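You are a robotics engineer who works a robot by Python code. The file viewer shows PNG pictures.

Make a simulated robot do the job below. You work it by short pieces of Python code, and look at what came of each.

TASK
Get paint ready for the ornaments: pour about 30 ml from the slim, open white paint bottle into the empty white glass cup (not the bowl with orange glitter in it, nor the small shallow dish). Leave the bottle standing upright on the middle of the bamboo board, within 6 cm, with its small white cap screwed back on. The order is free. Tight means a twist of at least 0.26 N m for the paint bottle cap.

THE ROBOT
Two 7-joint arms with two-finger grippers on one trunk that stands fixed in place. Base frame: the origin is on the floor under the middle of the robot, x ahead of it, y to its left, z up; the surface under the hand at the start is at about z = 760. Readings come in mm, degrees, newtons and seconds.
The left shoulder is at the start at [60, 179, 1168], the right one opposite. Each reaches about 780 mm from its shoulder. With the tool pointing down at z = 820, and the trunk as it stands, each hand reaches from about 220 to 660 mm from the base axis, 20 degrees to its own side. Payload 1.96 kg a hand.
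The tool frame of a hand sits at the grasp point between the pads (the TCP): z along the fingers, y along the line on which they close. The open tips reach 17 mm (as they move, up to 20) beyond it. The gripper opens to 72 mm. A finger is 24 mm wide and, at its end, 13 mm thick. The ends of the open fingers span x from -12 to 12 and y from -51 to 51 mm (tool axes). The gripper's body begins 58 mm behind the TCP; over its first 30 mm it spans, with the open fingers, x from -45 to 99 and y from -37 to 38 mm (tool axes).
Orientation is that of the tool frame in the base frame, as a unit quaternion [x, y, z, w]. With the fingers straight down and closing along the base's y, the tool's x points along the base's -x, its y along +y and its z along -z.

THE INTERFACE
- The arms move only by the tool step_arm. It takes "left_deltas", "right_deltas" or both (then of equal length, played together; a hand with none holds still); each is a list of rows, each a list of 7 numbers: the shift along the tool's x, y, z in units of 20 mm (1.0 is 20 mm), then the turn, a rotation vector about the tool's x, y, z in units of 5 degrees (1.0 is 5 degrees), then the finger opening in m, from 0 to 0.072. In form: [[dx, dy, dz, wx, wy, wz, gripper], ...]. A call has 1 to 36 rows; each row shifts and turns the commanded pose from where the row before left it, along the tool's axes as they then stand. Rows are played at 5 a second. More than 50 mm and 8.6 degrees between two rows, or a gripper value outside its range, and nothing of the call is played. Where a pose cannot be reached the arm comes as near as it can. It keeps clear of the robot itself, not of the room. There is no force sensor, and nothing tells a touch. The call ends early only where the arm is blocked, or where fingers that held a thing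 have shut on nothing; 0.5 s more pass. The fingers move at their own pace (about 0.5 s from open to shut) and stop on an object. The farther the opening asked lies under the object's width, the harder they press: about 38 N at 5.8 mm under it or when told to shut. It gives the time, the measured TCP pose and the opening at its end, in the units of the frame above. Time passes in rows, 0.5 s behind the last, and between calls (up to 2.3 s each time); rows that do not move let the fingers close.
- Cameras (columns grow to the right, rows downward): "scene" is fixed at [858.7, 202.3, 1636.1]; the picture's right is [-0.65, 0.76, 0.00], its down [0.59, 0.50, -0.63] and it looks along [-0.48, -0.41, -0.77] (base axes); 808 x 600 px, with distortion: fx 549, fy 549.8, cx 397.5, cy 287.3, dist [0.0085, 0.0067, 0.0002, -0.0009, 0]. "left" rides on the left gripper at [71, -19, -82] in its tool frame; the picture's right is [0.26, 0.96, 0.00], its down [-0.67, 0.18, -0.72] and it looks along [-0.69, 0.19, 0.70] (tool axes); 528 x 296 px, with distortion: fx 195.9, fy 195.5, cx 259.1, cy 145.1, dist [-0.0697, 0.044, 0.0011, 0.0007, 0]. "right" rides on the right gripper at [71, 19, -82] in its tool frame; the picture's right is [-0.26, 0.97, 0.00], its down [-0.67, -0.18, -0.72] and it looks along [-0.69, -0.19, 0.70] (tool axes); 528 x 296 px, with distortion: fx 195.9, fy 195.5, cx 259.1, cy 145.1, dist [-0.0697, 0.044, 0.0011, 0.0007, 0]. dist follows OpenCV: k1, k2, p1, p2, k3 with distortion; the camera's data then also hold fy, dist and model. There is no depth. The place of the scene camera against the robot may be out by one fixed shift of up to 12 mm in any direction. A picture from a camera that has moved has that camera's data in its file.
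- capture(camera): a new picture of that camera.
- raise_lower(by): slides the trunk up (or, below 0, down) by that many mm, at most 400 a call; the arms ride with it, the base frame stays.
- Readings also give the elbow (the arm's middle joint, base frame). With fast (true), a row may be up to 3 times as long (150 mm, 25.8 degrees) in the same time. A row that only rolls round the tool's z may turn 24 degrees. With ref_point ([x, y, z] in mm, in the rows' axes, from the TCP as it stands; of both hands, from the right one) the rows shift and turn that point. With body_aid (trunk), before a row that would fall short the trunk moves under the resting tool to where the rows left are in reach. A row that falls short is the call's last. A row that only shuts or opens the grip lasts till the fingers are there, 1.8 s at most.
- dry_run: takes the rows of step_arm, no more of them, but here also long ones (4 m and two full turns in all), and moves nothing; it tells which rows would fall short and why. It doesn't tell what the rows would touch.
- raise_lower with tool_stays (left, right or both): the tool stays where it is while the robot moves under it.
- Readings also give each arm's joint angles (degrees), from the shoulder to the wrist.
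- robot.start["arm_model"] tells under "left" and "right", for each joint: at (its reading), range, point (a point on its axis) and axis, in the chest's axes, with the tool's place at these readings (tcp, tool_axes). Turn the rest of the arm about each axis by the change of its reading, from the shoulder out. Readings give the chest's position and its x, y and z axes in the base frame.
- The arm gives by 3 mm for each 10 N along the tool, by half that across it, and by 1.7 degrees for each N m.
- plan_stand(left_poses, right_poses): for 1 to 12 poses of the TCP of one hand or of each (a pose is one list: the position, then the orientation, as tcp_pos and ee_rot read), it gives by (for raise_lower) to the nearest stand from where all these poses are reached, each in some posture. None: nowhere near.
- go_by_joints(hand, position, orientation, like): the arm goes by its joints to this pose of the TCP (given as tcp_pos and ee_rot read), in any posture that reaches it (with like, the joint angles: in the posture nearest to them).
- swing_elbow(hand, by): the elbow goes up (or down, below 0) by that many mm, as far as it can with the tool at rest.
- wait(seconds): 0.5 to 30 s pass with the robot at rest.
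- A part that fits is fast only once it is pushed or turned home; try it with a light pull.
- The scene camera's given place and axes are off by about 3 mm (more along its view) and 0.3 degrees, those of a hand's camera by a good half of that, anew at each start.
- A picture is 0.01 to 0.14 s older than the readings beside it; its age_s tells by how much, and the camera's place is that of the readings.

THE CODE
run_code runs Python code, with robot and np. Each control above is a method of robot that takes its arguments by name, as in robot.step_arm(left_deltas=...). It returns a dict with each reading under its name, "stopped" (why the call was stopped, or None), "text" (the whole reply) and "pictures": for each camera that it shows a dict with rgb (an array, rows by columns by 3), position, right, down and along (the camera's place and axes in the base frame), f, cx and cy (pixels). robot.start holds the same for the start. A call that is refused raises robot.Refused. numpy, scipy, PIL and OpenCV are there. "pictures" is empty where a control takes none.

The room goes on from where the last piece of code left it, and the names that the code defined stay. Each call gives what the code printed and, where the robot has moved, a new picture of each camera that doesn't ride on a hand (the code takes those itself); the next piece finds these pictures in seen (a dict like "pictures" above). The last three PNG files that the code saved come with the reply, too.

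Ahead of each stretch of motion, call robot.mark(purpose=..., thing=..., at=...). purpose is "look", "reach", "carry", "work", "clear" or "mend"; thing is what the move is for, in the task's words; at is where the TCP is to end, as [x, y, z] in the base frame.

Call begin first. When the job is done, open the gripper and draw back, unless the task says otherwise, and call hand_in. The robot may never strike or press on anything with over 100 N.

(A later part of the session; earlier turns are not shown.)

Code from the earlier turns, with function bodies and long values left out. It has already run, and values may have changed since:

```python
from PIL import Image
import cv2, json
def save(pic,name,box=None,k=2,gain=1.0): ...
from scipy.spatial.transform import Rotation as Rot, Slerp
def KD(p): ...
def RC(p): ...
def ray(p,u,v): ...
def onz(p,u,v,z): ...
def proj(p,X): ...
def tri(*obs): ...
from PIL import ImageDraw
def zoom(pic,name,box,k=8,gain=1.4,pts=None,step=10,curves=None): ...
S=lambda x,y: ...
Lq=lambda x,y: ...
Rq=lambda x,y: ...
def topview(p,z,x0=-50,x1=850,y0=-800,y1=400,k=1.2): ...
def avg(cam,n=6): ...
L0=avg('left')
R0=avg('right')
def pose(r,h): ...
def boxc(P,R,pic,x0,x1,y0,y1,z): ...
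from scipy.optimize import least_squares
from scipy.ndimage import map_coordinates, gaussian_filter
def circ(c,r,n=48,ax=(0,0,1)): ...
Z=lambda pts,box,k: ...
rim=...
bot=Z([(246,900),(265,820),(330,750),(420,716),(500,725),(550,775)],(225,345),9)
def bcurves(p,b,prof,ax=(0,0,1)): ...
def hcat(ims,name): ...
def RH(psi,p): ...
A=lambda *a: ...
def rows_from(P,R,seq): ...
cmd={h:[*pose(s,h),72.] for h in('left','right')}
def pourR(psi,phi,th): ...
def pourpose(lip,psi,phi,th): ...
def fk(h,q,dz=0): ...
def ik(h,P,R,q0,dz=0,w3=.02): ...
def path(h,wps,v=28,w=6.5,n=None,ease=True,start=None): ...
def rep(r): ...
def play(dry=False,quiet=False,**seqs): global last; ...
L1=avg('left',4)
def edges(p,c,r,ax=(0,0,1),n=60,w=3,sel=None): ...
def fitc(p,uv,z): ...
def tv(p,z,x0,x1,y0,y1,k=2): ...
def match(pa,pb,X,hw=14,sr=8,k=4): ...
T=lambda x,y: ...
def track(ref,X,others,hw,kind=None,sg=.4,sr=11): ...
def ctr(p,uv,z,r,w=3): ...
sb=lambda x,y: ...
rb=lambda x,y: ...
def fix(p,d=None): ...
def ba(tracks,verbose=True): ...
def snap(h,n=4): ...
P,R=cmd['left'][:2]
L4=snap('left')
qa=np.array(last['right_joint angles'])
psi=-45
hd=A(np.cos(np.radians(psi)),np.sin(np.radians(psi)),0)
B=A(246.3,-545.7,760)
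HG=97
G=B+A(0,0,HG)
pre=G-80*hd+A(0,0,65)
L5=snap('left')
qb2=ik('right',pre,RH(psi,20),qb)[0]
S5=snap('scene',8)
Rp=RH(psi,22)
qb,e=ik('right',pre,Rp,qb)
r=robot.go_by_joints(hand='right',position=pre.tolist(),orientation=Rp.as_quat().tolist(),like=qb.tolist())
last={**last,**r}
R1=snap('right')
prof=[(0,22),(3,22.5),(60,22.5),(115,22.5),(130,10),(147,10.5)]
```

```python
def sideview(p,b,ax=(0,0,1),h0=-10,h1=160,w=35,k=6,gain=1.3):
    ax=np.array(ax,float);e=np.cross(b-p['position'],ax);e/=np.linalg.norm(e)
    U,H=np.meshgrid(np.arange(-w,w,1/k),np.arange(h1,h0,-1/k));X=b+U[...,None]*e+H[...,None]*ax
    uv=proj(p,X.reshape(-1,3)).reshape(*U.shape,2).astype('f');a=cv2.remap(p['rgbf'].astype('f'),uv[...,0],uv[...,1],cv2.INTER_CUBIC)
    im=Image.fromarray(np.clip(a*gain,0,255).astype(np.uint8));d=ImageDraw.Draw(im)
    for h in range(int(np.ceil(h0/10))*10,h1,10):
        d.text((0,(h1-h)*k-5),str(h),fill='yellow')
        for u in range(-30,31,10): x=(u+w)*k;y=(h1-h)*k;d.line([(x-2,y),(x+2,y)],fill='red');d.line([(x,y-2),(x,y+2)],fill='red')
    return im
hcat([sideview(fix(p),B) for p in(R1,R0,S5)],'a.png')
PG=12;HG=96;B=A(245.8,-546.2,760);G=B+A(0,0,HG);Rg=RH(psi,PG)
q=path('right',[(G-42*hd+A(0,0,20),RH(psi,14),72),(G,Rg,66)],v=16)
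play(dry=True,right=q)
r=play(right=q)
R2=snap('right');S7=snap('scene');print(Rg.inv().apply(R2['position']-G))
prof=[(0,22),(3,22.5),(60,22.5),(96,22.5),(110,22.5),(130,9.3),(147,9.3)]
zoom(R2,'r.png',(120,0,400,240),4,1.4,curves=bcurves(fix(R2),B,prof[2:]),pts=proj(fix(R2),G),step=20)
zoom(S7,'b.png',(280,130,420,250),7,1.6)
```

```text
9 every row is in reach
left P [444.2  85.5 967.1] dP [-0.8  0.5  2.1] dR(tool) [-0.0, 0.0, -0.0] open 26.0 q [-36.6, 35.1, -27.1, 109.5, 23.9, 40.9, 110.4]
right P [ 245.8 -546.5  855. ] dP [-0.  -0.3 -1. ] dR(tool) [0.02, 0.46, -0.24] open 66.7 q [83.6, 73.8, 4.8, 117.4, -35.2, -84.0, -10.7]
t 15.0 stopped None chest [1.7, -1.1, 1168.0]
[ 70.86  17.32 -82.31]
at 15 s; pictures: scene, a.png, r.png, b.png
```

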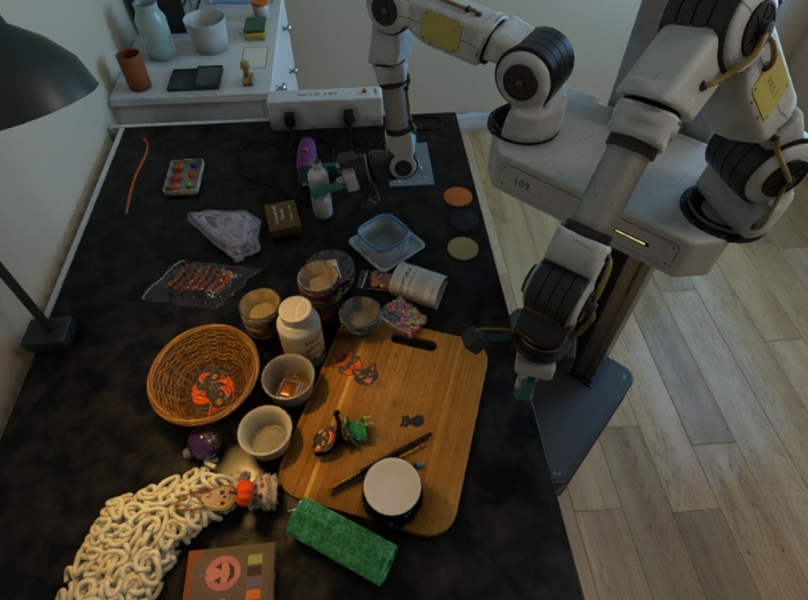

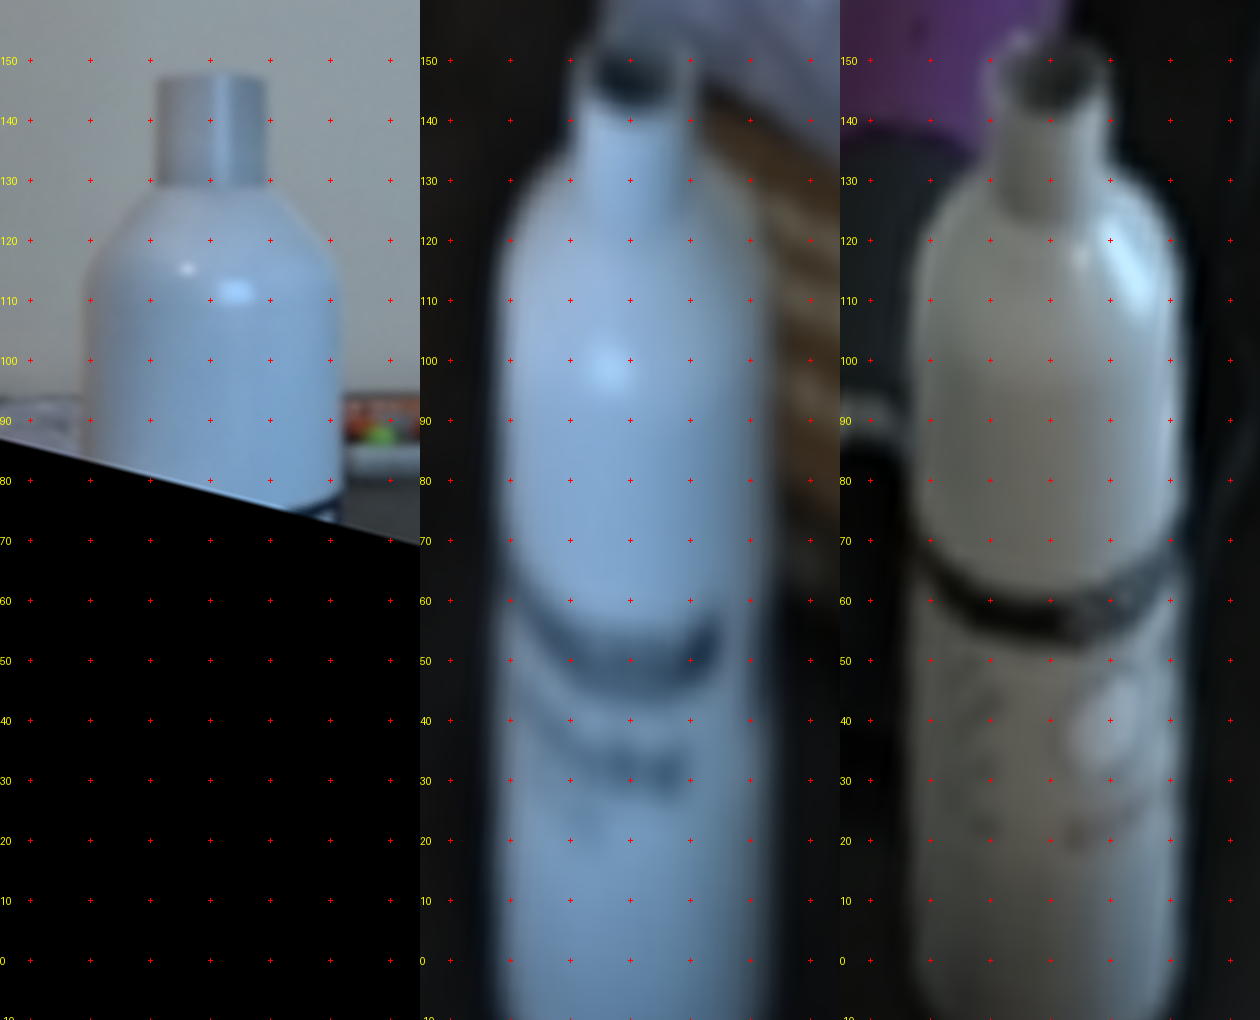

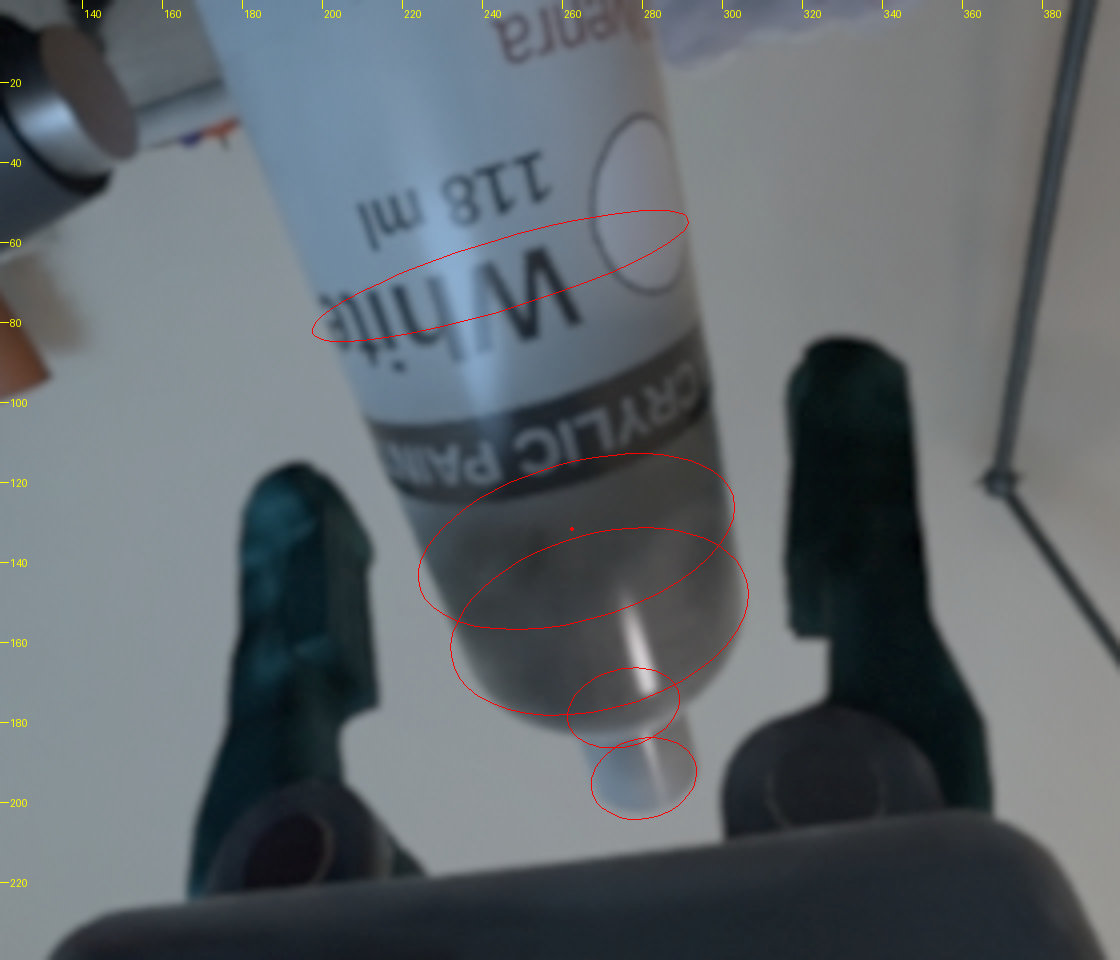

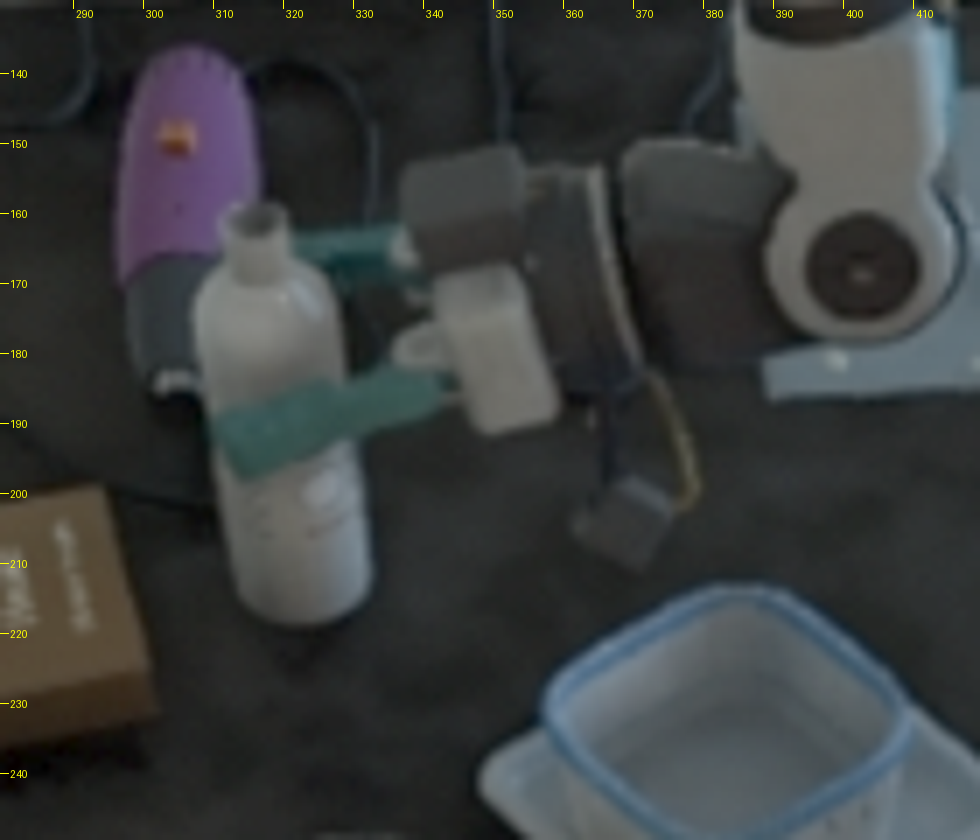

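```python
r=play(right=[(G,Rg,50),(G,Rg,34)])
R3=snap('right');S8=snap('scene')
zoom(R3,'r.png',(120,0,400,240),4,1.4,curves=bcurves(fix(R2),B,prof[2:]),pts=proj(fix(R2),G),step=20)
# bottle in the tool frame
bB=Rg.inv().apply(B-G);bA=Rg.inv().apply([0,0,1])
# cup with the calibrated scene camera
F=fix(S5)
for z in(800,805,810,815,820):print(z,fitc(F,rim,z))
for z in(760,764,768):print(z,fitc(F,bot,z))
cs=[];cs0=[]
for z in (805,810,815):
    a,_=fitc(F,rim,z);cs.append(proj(fix(L1),circ([a[0],a[1],z],a[2]-.7)));cs0.append(proj(fix(L0),circ([a[0],a[1],z],a[2]-.7)))
hcat([zoom(L1,None,(0,70,70,160),10,curves=cs),zoom(L0,None,(120,80,190,170),10,curves=cs0)],'l.png')
# volume held against tilt
def held(th,wall=1.2,head=0):
    hs=np.arange(2,147.5,.25)+.125;ro=np.interp(hs,[0,108,113,118,123,129,147.5],[22,22,21,18.5,15,9.1,9.1]);ri=ro-wall
    t=np.radians(th);zl=147.5*np.cos(t)-ri[-1]*np.sin(t)+head
    d=np.clip((zl-hs*np.cos(t))/np.sin(t)/ri,-1,1)
    return (ri**2*(np.pi/2+np.arcsin(d)+d*np.sqrt(1-d*d))).sum()*.25/1000
for th in(40,50,60,65,70,72,74,76,78,80,82,84,86,88,90,94):print(th,[round(held(th,head=h),1) for h in(0,2,4)])
```

```text
left P [444.2  85.5 967.1] dP [-0.8  0.5  2.1] dR(tool) [-0.0, 0.0, -0.0] open 26.0 q [-36.6, 35.1, -27.1, 109.5, 23.9, 40.9, 110.4]
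right P [ 246.  -546.5  855.1] dP [ 0.2 -0.3 -0.9] dR(tool) [-0.26, 0.13, -0.04] open 41.5 q [83.6, 74.1, 4.9, 117.1, -35.3, -84.2, -10.5]
t 16.3 stopped None chest [1.7, -1.0, 1168.0]
800 (array([ 698.21, -220.19,   44.65]), np.float64(0.2595804394060759))
805 (array([ 699.15, -217.69,   44.38]), np.float64(0.2580146596580943))
810 (array([ 700.09, -215.19,   44.12]), np.float64(0.2564488879571796))
815 (array([ 701.04, -212.7 ,   43.85]), np.float64(0.2548831260869734))
820 (array([ 701.98, -210.2 ,   43.58]), np.float64(0.2533173758471331))
760 (array([ 698.65, -216.68,   30.06]), np.float64(0.4113463568041014))
764 (array([ 699.37, -214.78,   29.93]), np.float64(0.40943098696826175))
768 (array([ 700.09, -212.89,   29.79]), np.float64(0.4075155811225884))
40 [np.float64(164.4), np.float64(164.9), np.float64(165.2)]
50 [np.float64(163.8), np.float64(164.4), np.float64(164.9)]
60 [np.float64(159.8), np.float64(162.0), np.float64(163.7)]
65 [np.float64(155.7), np.float64(158.6), np.float64(161.2)]
70 [np.float64(149.0), np.float64(153.1), np.float64(156.8)]
72 [np.float64(145.2), np.float64(149.9), np.float64(154.1)]
74 [np.float64(140.4), np.float64(145.9), np.float64(150.8)]
76 [np.float64(134.1), np.float64(140.6), np.float64(146.4)]
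78 [np.float64(125.7), np.float64(133.5), np.float64(140.5)]
80 [np.float64(114.2), np.float64(123.4), np.float64(132.1)]
82 [np.float64(100.5), np.float64(110.5), np.float64(120.4)]
84 [np.float64(85.9), np.float64(96.3), np.float64(106.7)]
86 [np.float64(71.0), np.float64(81.4), np.float64(92.0)]
88 [np.float64(56.2), np.float64(66.4), np.float64(77.0)]
90 [np.float64(42.0), np.float64(51.7), np.float64(62.0)]
94 [np.float64(17.4), np.float64(25.3), np.float64(34.2)]
at 16 s; pictures: scene, r.png, l.png
```

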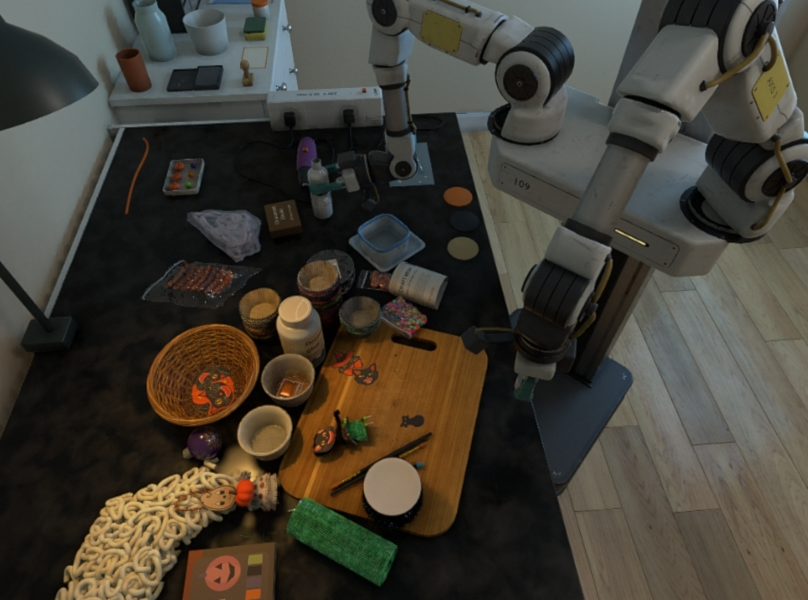

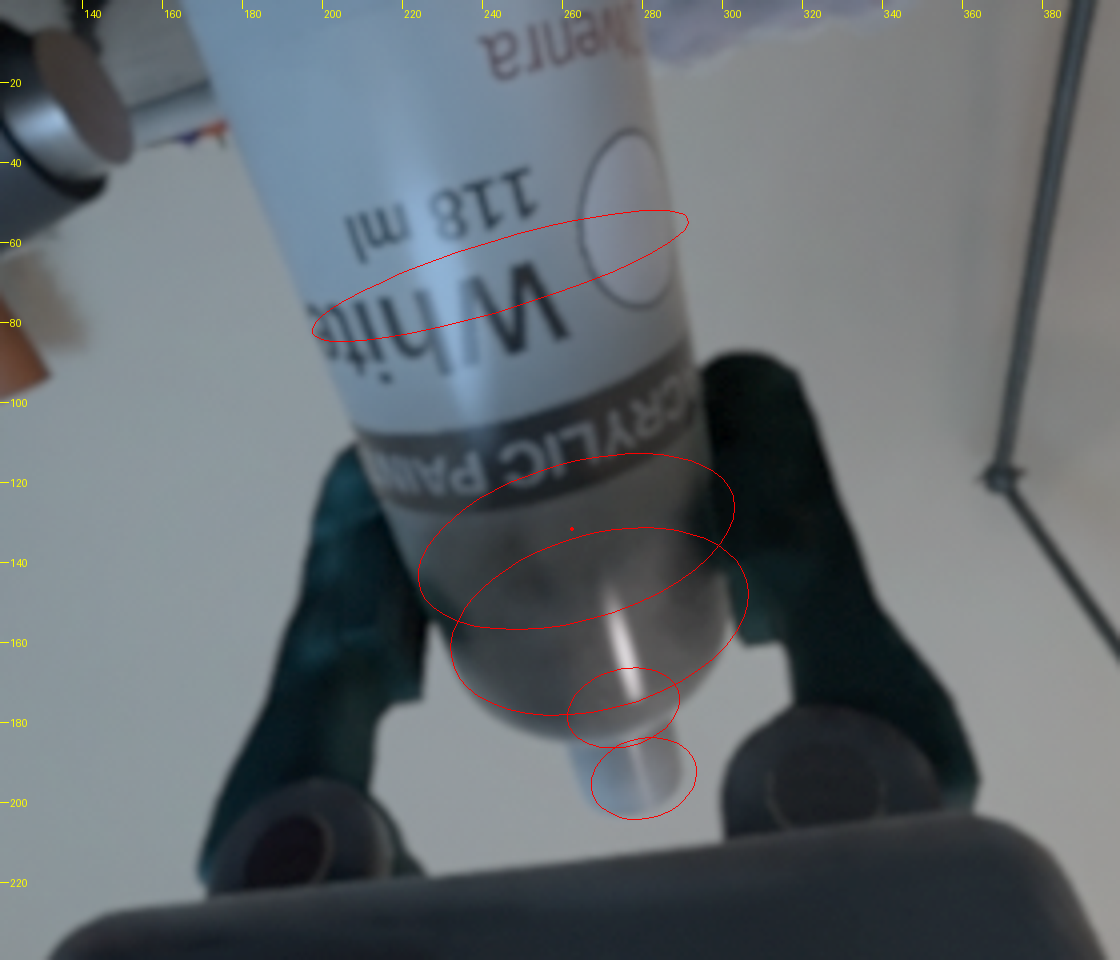

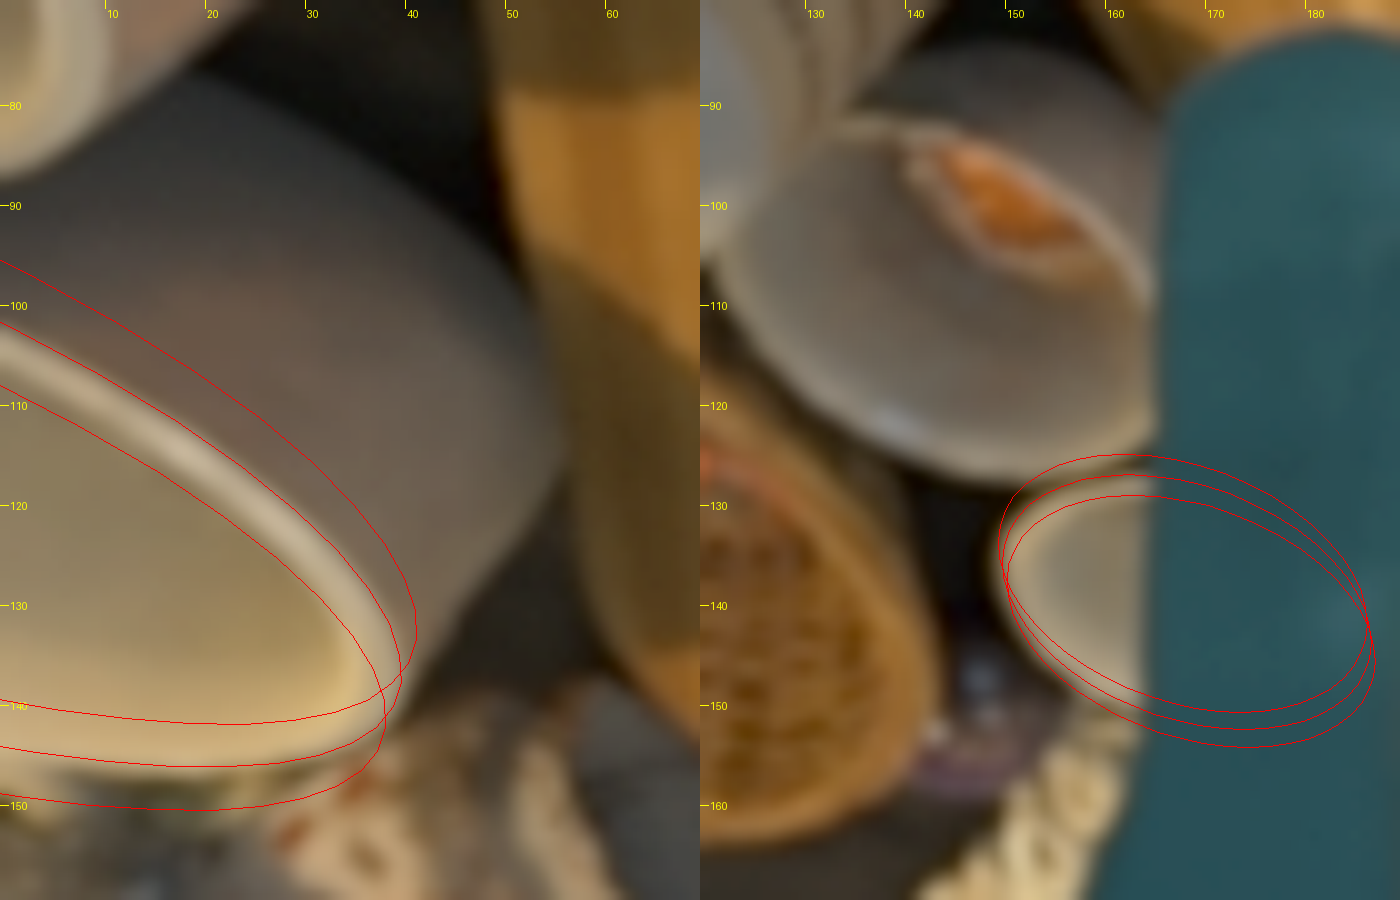

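```python
def toolcam(p,Rt,pos):
    q=dict(p);M=Rt.inv().as_matrix()@RC(p);q['right'],q['down'],q['along']=M.T;q['position']=np.array(pos,float);return q
RT=toolcam(fix(R1),Rp,(71.2,18,-82));print(RC(RT).T,RC(toolcam(fix(R3),Rg,(0,0,0))).T)
def cylhit(o,d,b,a,r):
    M=np.eye(3)-np.outer(a,a);oo=M@(o-b);dd=M@d;A_=dd@dd;B_=2*oo@dd;C_=oo@oo-r*r;D=B_*B_-4*A_*C_
    return None if D<0 else o+d*(-B_-np.sqrt(D))/(2*A_)
def norm(p):
    g=np.log(p['rgbf'].mean(2)+5);return np.clip(128+300*(g-gaussian_filter(g,3)),0,255).astype(np.uint8)
mask=np.zeros((296,528),np.uint8);cv2.fillPoly(mask,[np.array([(190,5),(275,5),(288,100),(226,120)])],255)
f0=cv2.goodFeaturesToTrack(norm(R2),80,.08,5,mask=mask)
R2t=toolcam(fix(R2),Rg,Rg.inv().apply(fix(R2)['position']-G))
Xl=np.array([cylhit(*ray(R2t,*u),bB,bA,22) for u in f0[:,0]])
def inhand(p):
    f1,st,er=cv2.calcOpticalFlowPyrLK(norm(R2),norm(p),f0,f0+np.float32([-3,3]),winSize=(11,11),maxLevel=1,flags=cv2.OPTFLOW_USE_INITIAL_FLOW)
    ok=st[:,0]>0
    o=least_squares(lambda x:(proj(RT,Rot.from_rotvec(x[3:],degrees=True).apply(Xl[ok])+x[:3])-f1[ok,0]).ravel(),np.zeros(6),loss='cauchy',f_scale=.2)
    Q=Rot.from_rotvec(o.x[3:],degrees=True);a=Q.apply(bA);b=Q.apply(bB)+o.x[:3]
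    print('inhand',o.x,'med',np.median(np.abs(o.fun)).round(2),'axis pitch/roll',np.degrees(np.arctan2(-a[2],-a[0])).round(2),np.degrees(np.arcsin(a[1])).round(2),'mouth',b+147.5*a);return b,a
inhand(R2);b3,a3=inhand(R3)
prof=[(0,21),(3,22),(45,22),(60,22),(96,22),(108,22),(118,18.5),(129,9.1),(147.5,9.1)]
zoom(R3,'r.png',(120,0,400,240),4,1.4,curves=bcurves(RT,b3,prof[2:],a3),step=20)
def pourpose(lip,psi,phi,th):
    R,T=pourR(psi,phi,th);d=A(np.cos(np.radians(phi)),np.sin(np.radians(phi)),0)
    return np.array(lip)-T.apply(A(0,0,147.5-HG)+9*d),R
CUP=A(700,-215,810)
for ps,ph in((-15,-80),(-10,-70),(-15,-70),(-20,-80)):
    d=A(np.cos(np.radians(ph)),np.sin(np.radians(ph)),0);qq=A(-5,60,0,80,20,-45,0)
    for th in(0,20,40,55,70,80,90,100):
        P,R=pourpose(CUP-12*d+A(0,0,45+max(0,70-th)*1.8),ps,ph,th);qq,e=ik('right',P,R,qq);w=P-188*R.apply([0,0,1])
        if th>30:print(ps,ph,th,P.round(0),w.round(0),qq.round(0),round(e,1),'jar',round(np.hypot(max(0,np.hypot(*(w[:2]-[539,-302]))-27),w[2]-900)))
print(tri((F,*S(334,278)[1:]),(fix(L0),*Lq(213,246)[1:])))
```

```text
[[-0.26  0.97  0.  ]
 [-0.67 -0.18 -0.72]
 [-0.69 -0.19  0.7 ]] [[-0.26  0.97 -0.  ]
 [-0.67 -0.18 -0.71]
 [-0.69 -0.18  0.7 ]]
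inhand [ 0.11  0.58 -0.32  0.08 -0.44  0.17] med 0.0 axis pitch/roll 12.44 -0.15 mouth [-50.18   0.44 -11.42]
inhand [-0.47 -1.37 -0.82 -0.16 -0.23  0.93] med 0.05 axis pitch/roll 12.23 -0.94 mouth [-50.79  -2.21 -11.73]
-15 -80 40 [ 691. -164.  875.] [ 521. -159.  955.] [ -2.  75.   1.  74.   7. -34.  36.] 0.0 jar 130
-15 -80 55 [ 690. -157.  860.] [ 523. -173.  946.] [ -0.  77.   1.  72.  -9. -32.  61.] 0.0 jar 113
-15 -80 70 [ 689. -152.  846.] [ 527. -191.  932.] [  2.  80.   1.  68. -26. -32.  88.] 0.0 jar 90
-15 -80 80 [ 689. -152.  855.] [ 529. -205.  938.] [  4.  79.   0.  68. -36. -35. 105.] 0.0 jar 80
-15 -80 90 [ 689. -152.  864.] [ 532. -220.  942.] [  5.  79.   0.  67. -44. -38. 120.] 0.0 jar 69
-15 -80 100 [ 689. -155.  873.] [ 534. -235.  943.] [  7.  80.   0.  66. -51. -42. 134.] 0.0 jar 59
-10 -70 40 [ 682. -166.  875.] [ 517. -178.  964.] [  1.  72.   1.  77.  -7. -31.  42.] 0.0 jar 118
-10 -70 55 [ 680. -159.  860.] [ 523. -194.  958.] [  3.  75.   1.  74. -26. -29.  71.] 0.0 jar 100
-10 -70 70 [ 678. -155.  846.] [ 530. -215.  946.] [  5.  78.   0.  69. -48. -31. 102.] 0.0 jar 76
-10 -70 80 [ 678. -155.  855.] [ 536. -230.  952.] [  6.  78.   0.  67. -60. -34. 121.] 0.0 jar 69
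-10 -70 90 [ 678. -155.  864.] [ 542. -247.  956.] [  8.  79.   0.  64. -69. -39. 136.] 0.0 jar 63
-10 -70 100 [ 679. -158.  873.] [ 548. -263.  957.] [ 10.  80.  -0.  61. -75. -44. 150.] 0.0 jar 58
-15 -70 40 [ 682. -166.  875.] [ 522. -165.  973.] [ -1.  72.   1.  77.   4. -27.  35.] 0.0 jar 133
-15 -70 55 [ 680. -159.  860.] [ 528. -184.  969.] [  2.  73.   1.  74. -21. -22.  68.] 0.0 jar 114
-15 -70 70 [ 678. -155.  846.] [ 537. -207.  958.] [  4.  77.   1.  68. -51. -24. 107.] 0.0 jar 89
-15 -70 80 [ 678. -155.  855.] [ 543. -225.  966.] [  6.  77.   0.  67. -67. -29. 129.] 0.0 jar 82
-15 -70 90 [ 678. -155.  864.] [ 550. -244.  969.] [  8.  78.  -0.  64. -77. -35. 146.] 0.0 jar 77
-15 -70 100 [ 679. -158.  873.] [ 557. -262.  970.] [ 10.  80.  -0.  59. -84. -42. 159.] 0.0 jar 72
-20 -80 40 [ 691. -164.  875.] [ 526. -147.  964.] [ -3.  74.   1.  73.  17. -30.  28.] 0.0 jar 144
-20 -80 55 [ 690. -157.  860.] [ 529. -164.  958.] [ -1.  76.   1.  72.  -1. -26.  56.] 0.0 jar 126
-20 -80 70 [ 689. -152.  846.] [ 533. -185.  946.] [  1.  79.   1.  68. -25. -26.  89.] 0.0 jar 101
-20 -80 80 [ 689. -152.  855.] [ 536. -202.  952.] [  3.  78.   0.  68. -40. -28. 110.] 0.0 jar 90
-20 -80 90 [ 689. -152.  864.] [ 539. -219.  956.] [  5.  78.   0.  67. -51. -33. 128.] 0.0 jar 79
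-20 -80 100 [ 689. -155.  873.] [ 542. -236.  957.] [  7.  79.   0.  65. -59. -38. 142.] 0.0 jar 69
(array([ 540.27, -297.62,  897.91]), [np.float64(0.6), np.float64(0.6)])
at 16 s; pictures: r.png
```

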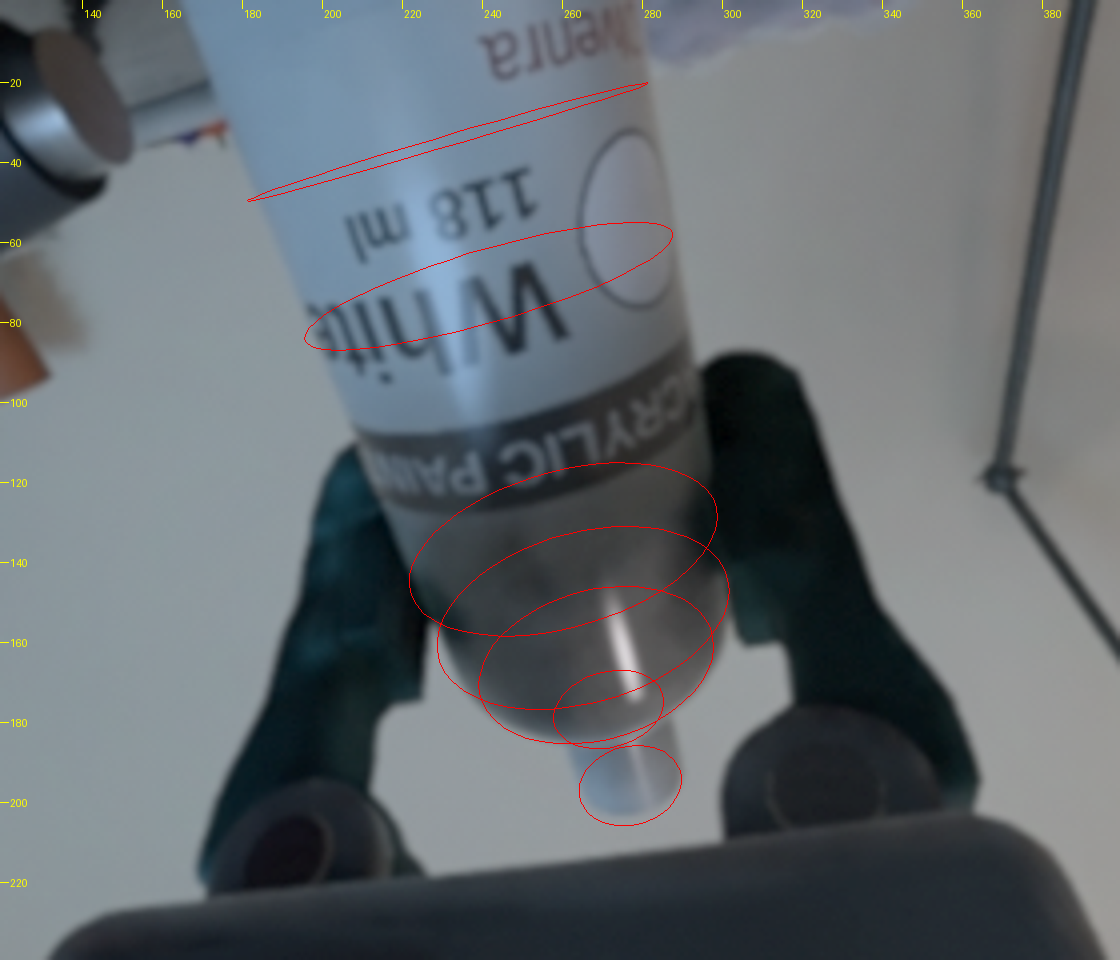

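```python
PS,PH=-20,-80;dph=A(np.cos(np.radians(PH)),np.sin(np.radians(PH)),0)
def pp(th):
    t=np.radians(th);z=max(848,827+147.5*np.cos(t)+13*np.sin(t));l=CUP-14*dph;l[2]=z
    return (*pourpose(l,PS,PH,th),34)
wps=[(A(247,-547,920),Rg,34),(A(340,-545,1000),RH(-40,PG),34),(A(470,-440,1030),RH(-30,PG),34),(A(570,-290,1030),RH(-22,PG),34),(A(650,-190,1000),pourR(PS,PH,14)[0],34),pp(55)]
q=path('right',wps,v=34,w=6.2);print(len(q),pp(55)[0],pp(80)[0],pp(90)[0])
d=play(dry=True,right=q);play(dry=True,right=wps+[pp(t) for t in(70,80,90,100,110)])
if 'every row' in d['text']:
    robot.mark(purpose='carry',thing='paint bottle',at=pp(55)[0].round().tolist())
    r=play(right=q)
    R4=snap('right');S9=snap('scene');inhand(R4)
    zoom(R4,'r.png',(0,0,528,296),3,1.2,curves=[proj(fix(R4),circ(CUP,43.7))],step=50)
    zoom(S9,'a.png',(200,340,380,540),5,1.3,step=20)
```

```text
33 [ 689.35 -154.58  900.08] [ 688.49 -149.73  865.34] [ 688.63 -150.5   857.  ]
33 every row is in reach
11 every row is in reach
left P [444.4  85.8 967. ] dP [-0.6  0.8  2. ] dR(tool) [-0.1, 0.06, -0.0] open 26.0 q [-36.8, 34.8, -27.2, 109.9, 23.8, 40.7, 110.5]
right P [ 689.5 -154.9  900.4] dP [ 0.15 -0.32  0.32] dR(tool) [0.0, 0.16, -0.18] open 41.5 q [31.5, 83.6, 50.9, 78.0, 18.4, -30.1, -14.7]
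t 23.2 stopped None chest [3.1, -1.0, 1168.2]
inhand [-0.47 -1.29 -0.61 -0.48 -0.08  0.72] med 0.07 axis pitch/roll 12.08 -0.8 mouth [-50.82  -2.01 -11.39]
at 25 s; pictures: scene, r.png, a.png
```

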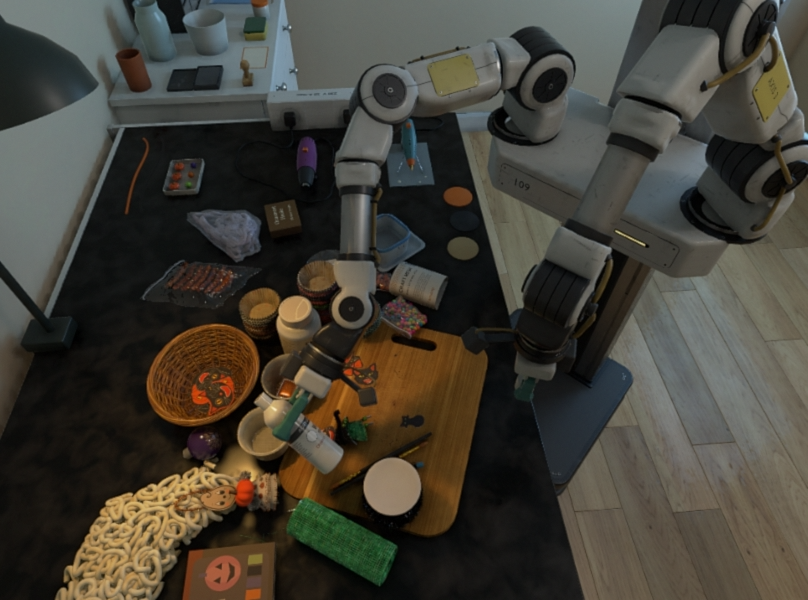

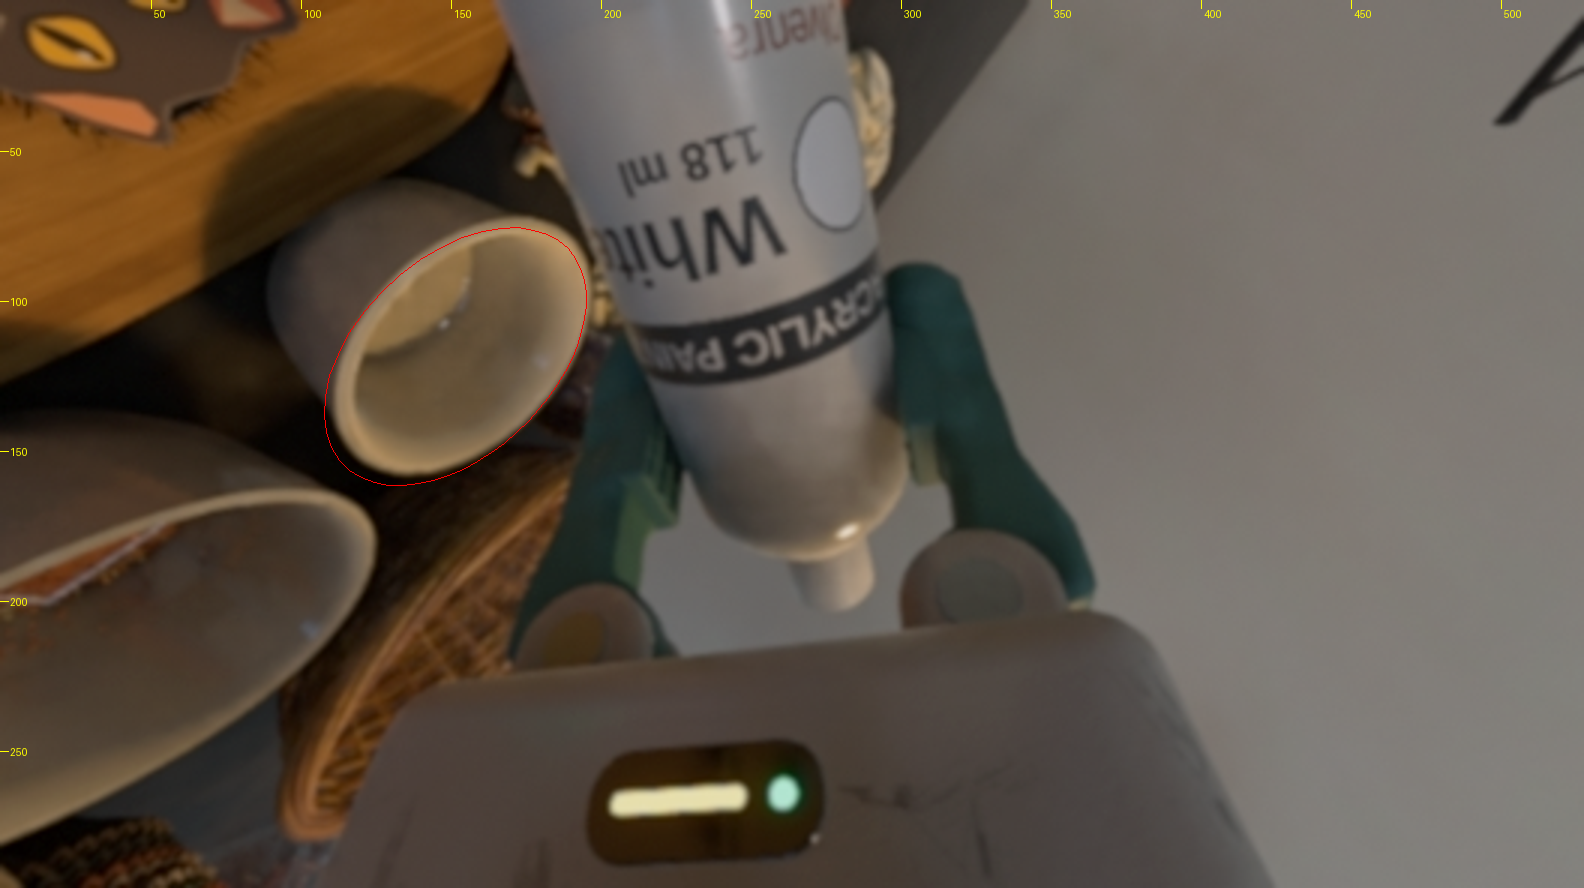

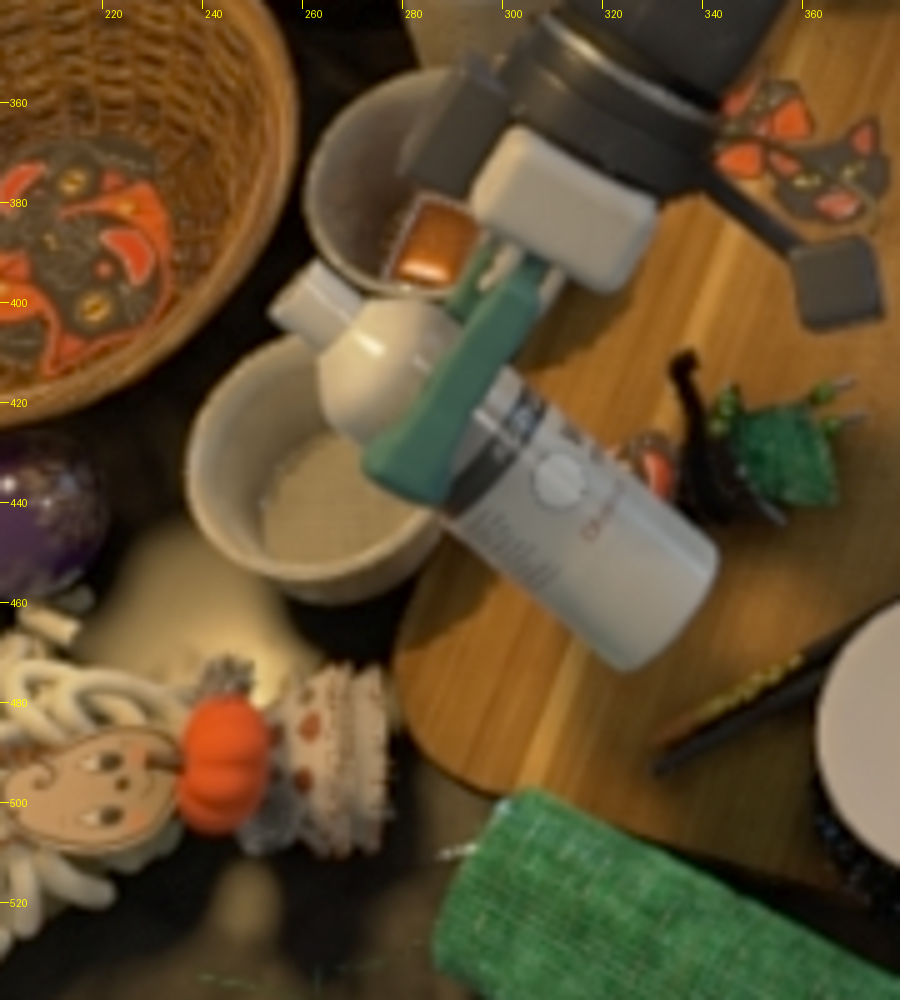

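```python
print(last['right_elbow'])
FR=fix(R4);FS=fix(S5)
zoom(R4,'r.png',(80,55,205,165),10,1.2)
zoom(S5,'a.png',(228,398,300,466),14,1.2)
hcat([sideview(FR,A(703,-214,760),h0=-30,h1=85,w=55),sideview(fix(L1),A(700,-215,760),h0=-30,h1=85,w=55)],'b.png')
```

```text
[306.4, -294.8, 1176.0]
at 25 s; pictures: r.png, a.png, b.png
```

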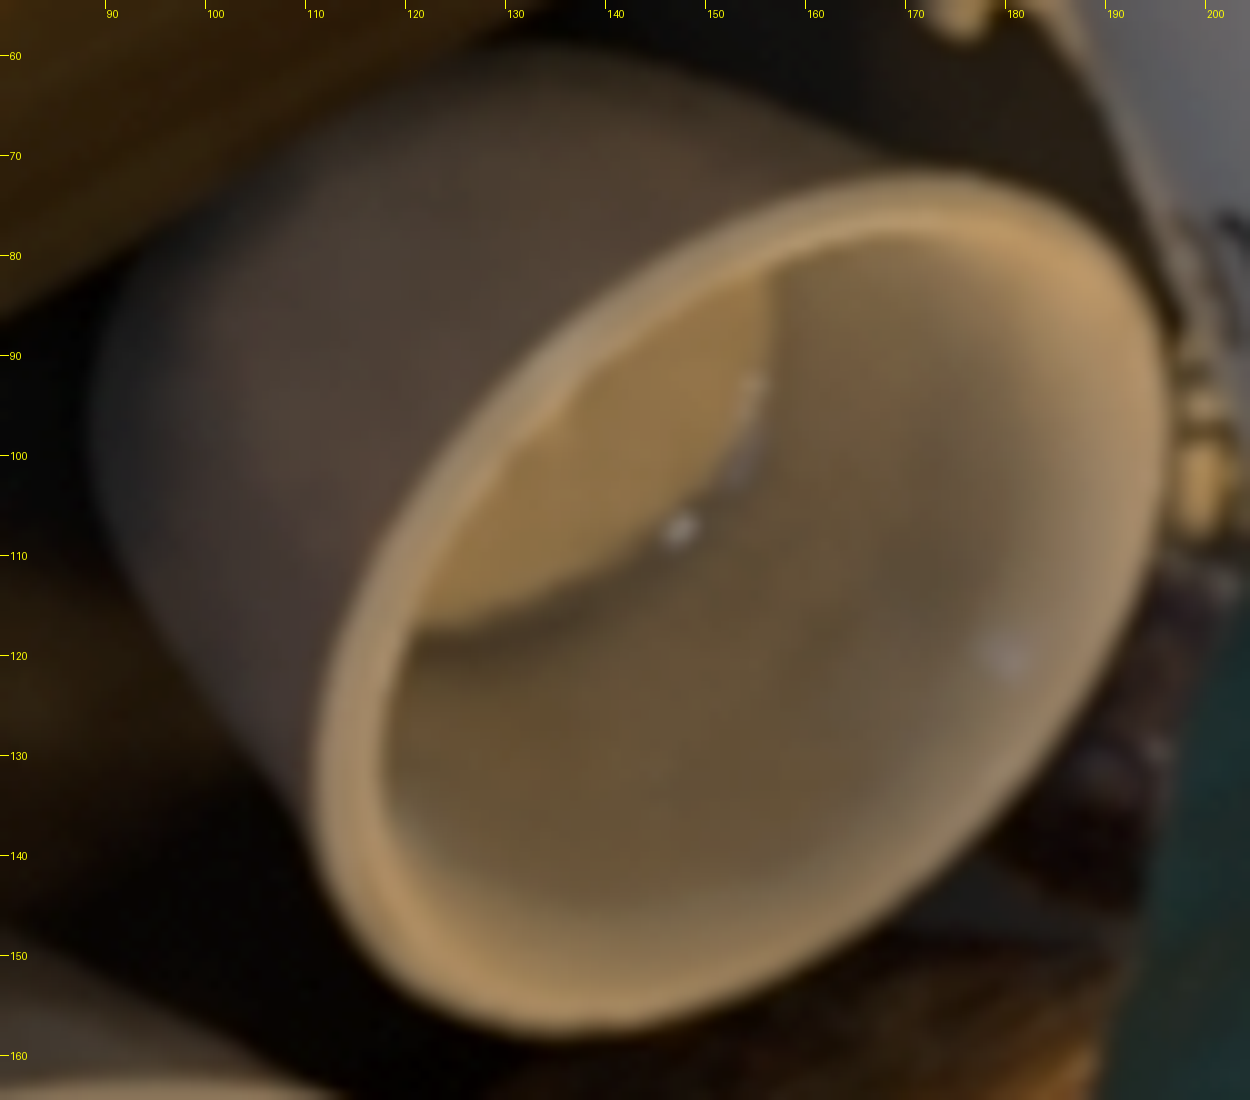

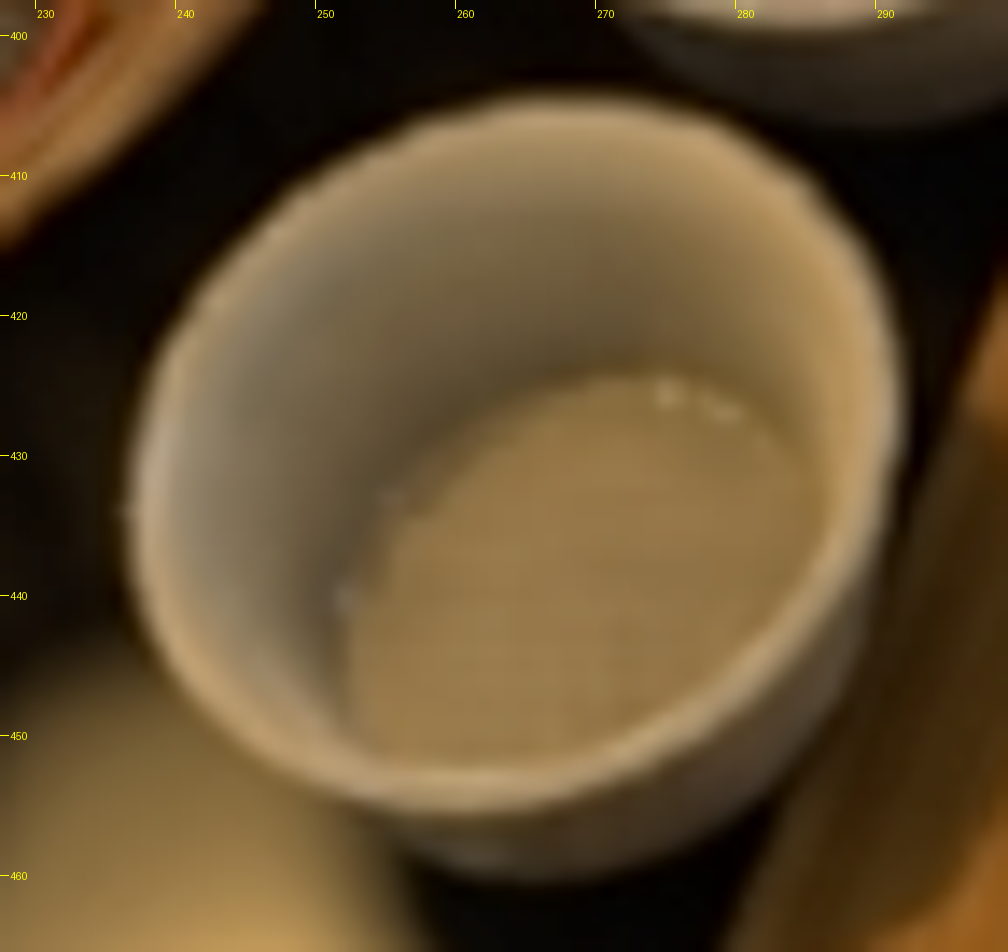

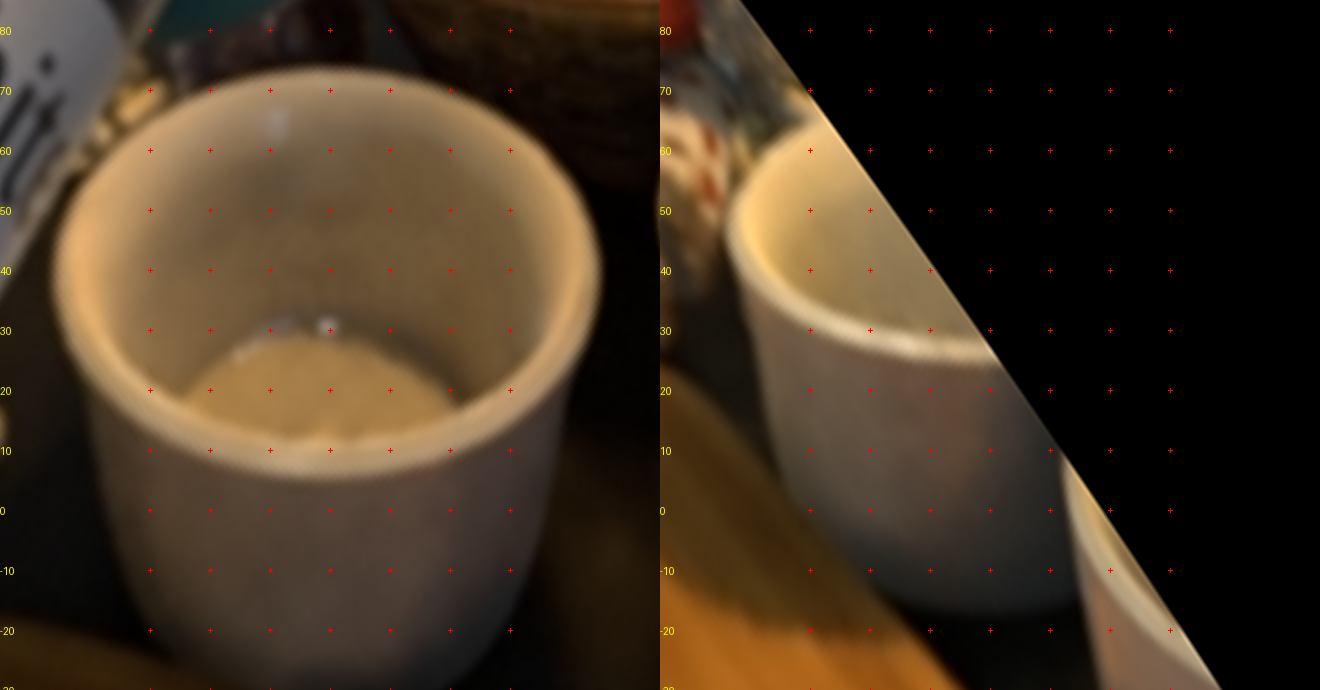

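```python
rimR=Z([(313,770),(345,620),(430,460),(560,325),(700,232),(830,180),(940,170),(1060,200),(1140,285),(1171,410),(1145,560),(1060,735),(940,870),(780,980),(640,1030),(540,1038),(420,1000),(340,900)],(80,55),10)
botR=Z([(415,630),(470,628),(550,598),(630,552),(705,478),(750,410),(773,330),(772,280)],(80,55),10)
botS=Z([(355,735),(347,680),(356,590),(395,510),(465,440),(550,395),(640,377),(730,392),(790,430),(820,475)],(228,398),14)
eS=edges(FS,CUP,43.7,w=2,sel=lambda a:a[1]<445)
for z in(805,807,809,811):print(z,fitc(FR,rimR,z),fitc(FS,eS,z))
ZR=808
cR=fitc(FR,rimR,ZR)[0];cS=fitc(FS,eS,ZR)[0]
def rad(p,uv,c,z): return np.array([np.linalg.norm(onz(p,u,v,z)[:2]-c[:2]) for u,v in uv])
for z in(760,762,764,766,768):print(z,rad(FR,botR,cR,z),rad(FS,botS,cS,z))
outR=Z([(290,800),(200,680),(130,570),(92,480),(88,410),(110,320),(560,45),(640,55),(740,90),(860,148)],(80,55),10)
for u,v in outR:
    zs=np.arange(760,808,4);print([round(float(rad(FR,[(u,v)],cR,z)[0]),1) for z in zs])
CUP=A(701,-215,809)
def tilt(a,b,rate,hold=0):
    n=max(1,int(np.ceil(abs(b-a)/rate)));return [pp(t) for t in np.linspace(a,b,n+1)[1:]]+[pp(b)]*hold
robot.mark(purpose='work',thing='pour paint from the paint bottle into the white glass cup',at=pp(85)[0].round().tolist())
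r=play(right=tilt(55,70,3)+tilt(70,74,1.4,2));TH=74
def look(name='a.png',n=2):
    global Rk,Sk
    Rk=snap('right',n);Sk=snap('scene',n);hcat([zoom(Rk,None,(110,60,310,230),5,1.2,step=20),zoom(Sk,None,(228,392,306,469),11,1.2)],name)
look();R74,S74=Rk,Sk
```

```text
805 (array([ 706.81, -217.88,   45.8 ]), np.float64(0.3930647897909584)) (array([ 699.96, -217.1 ,   42.93]), np.float64(0.23652832761529302))
807 (array([ 705.07, -215.68,   45.02]), np.float64(0.386074359494602)) (array([ 700.34, -216.11,   42.82]), np.float64(0.2359575736026845))
809 (array([ 703.33, -213.48,   44.24]), np.float64(0.3790865604070306)) (array([ 700.71, -215.11,   42.72]), np.float64(0.23538683067121277))
811 (array([ 701.59, -211.28,   43.46]), np.float64(0.3721018616092688)) (array([ 701.09, -214.11,   42.62]), np.float64(0.2348160989772341))
760 [29.85 31.11 31.55 32.75 33.69 34.59 34.46 33.79] [29.27 28.75 28.98 29.41 29.87 30.58 31.51 32.09 32.05 31.25]
762 [28.38 29.32 29.41 30.4  31.34 32.4  32.6  32.22] [29.21 28.44 28.32 28.49 28.81 29.52 30.58 31.41 31.63 31.07]
764 [27.01 27.61 27.31 28.06 28.99 30.24 30.81 30.74] [29.18 28.17 27.67 27.58 27.75 28.47 29.67 30.76 31.25 30.91]
766 [25.76 25.98 25.25 25.72 26.64 28.1  29.08 29.35] [29.19 27.93 27.06 26.69 26.69 27.41 28.76 30.12 30.89 30.79]
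768 [24.64 24.45 23.24 23.38 24.3  26.01 27.45 28.08] [29.24 27.73 26.47 25.8  25.64 26.36 27.87 29.51 30.56 30.7 ]
[49.8, 47.1, 44.7, 42.6, 41.0, 39.8, 39.2, 39.0, 39.4, 40.4, 41.8, 43.6]
[37.9, 36.9, 36.4, 36.3, 36.6, 37.5, 38.7, 40.3, 42.3, 44.6, 47.1, 49.8]
[33.1, 33.7, 34.8, 36.2, 37.9, 39.9, 42.1, 44.6, 47.2, 50.0, 52.9, 55.9]
[32.0, 33.7, 35.6, 37.8, 40.2, 42.7, 45.4, 48.2, 51.0, 54.0, 57.0, 60.1]
[31.3, 33.6, 36.0, 38.6, 41.3, 44.1, 47.0, 50.0, 53.0, 56.0, 59.1, 62.3]
[30.6, 33.4, 36.3, 39.2, 42.2, 45.3, 48.4, 51.5, 54.6, 57.7, 60.9, 64.1]
[32.4, 33.8, 35.5, 37.5, 39.7, 42.1, 44.7, 47.4, 50.2, 53.2, 56.1, 59.2]
[34.1, 34.7, 35.6, 37.0, 38.6, 40.5, 42.7, 45.1, 47.7, 50.4, 53.3, 56.2]
[37.7, 36.9, 36.6, 36.7, 37.3, 38.3, 39.7, 41.5, 43.5, 45.9, 48.4, 51.2]
[46.7, 44.3, 42.3, 40.6, 39.4, 38.6, 38.4, 38.7, 39.5, 40.8, 42.5, 44.7]
left P [444.4  85.7 967. ] dP [-0.6  0.7  2. ] dR(tool) [-0.1, 0.06, -0.0] open 26.0 q [-36.8, 34.8, -27.2, 109.9, 23.8, 40.7, 110.5]
right P [ 690.2 -150.6  874.2] dP [ 0.66 -0.58 -0.41] dR(tool) [0.07, -0.23, 0.07] open 41.5 q [36.8, 93.4, 58.3, 72.8, 13.3, -17.9, -7.3]
t 27.2 stopped None chest [3.1, -1.0, 1168.2]
at 30 s; pictures: scene, a.png
```

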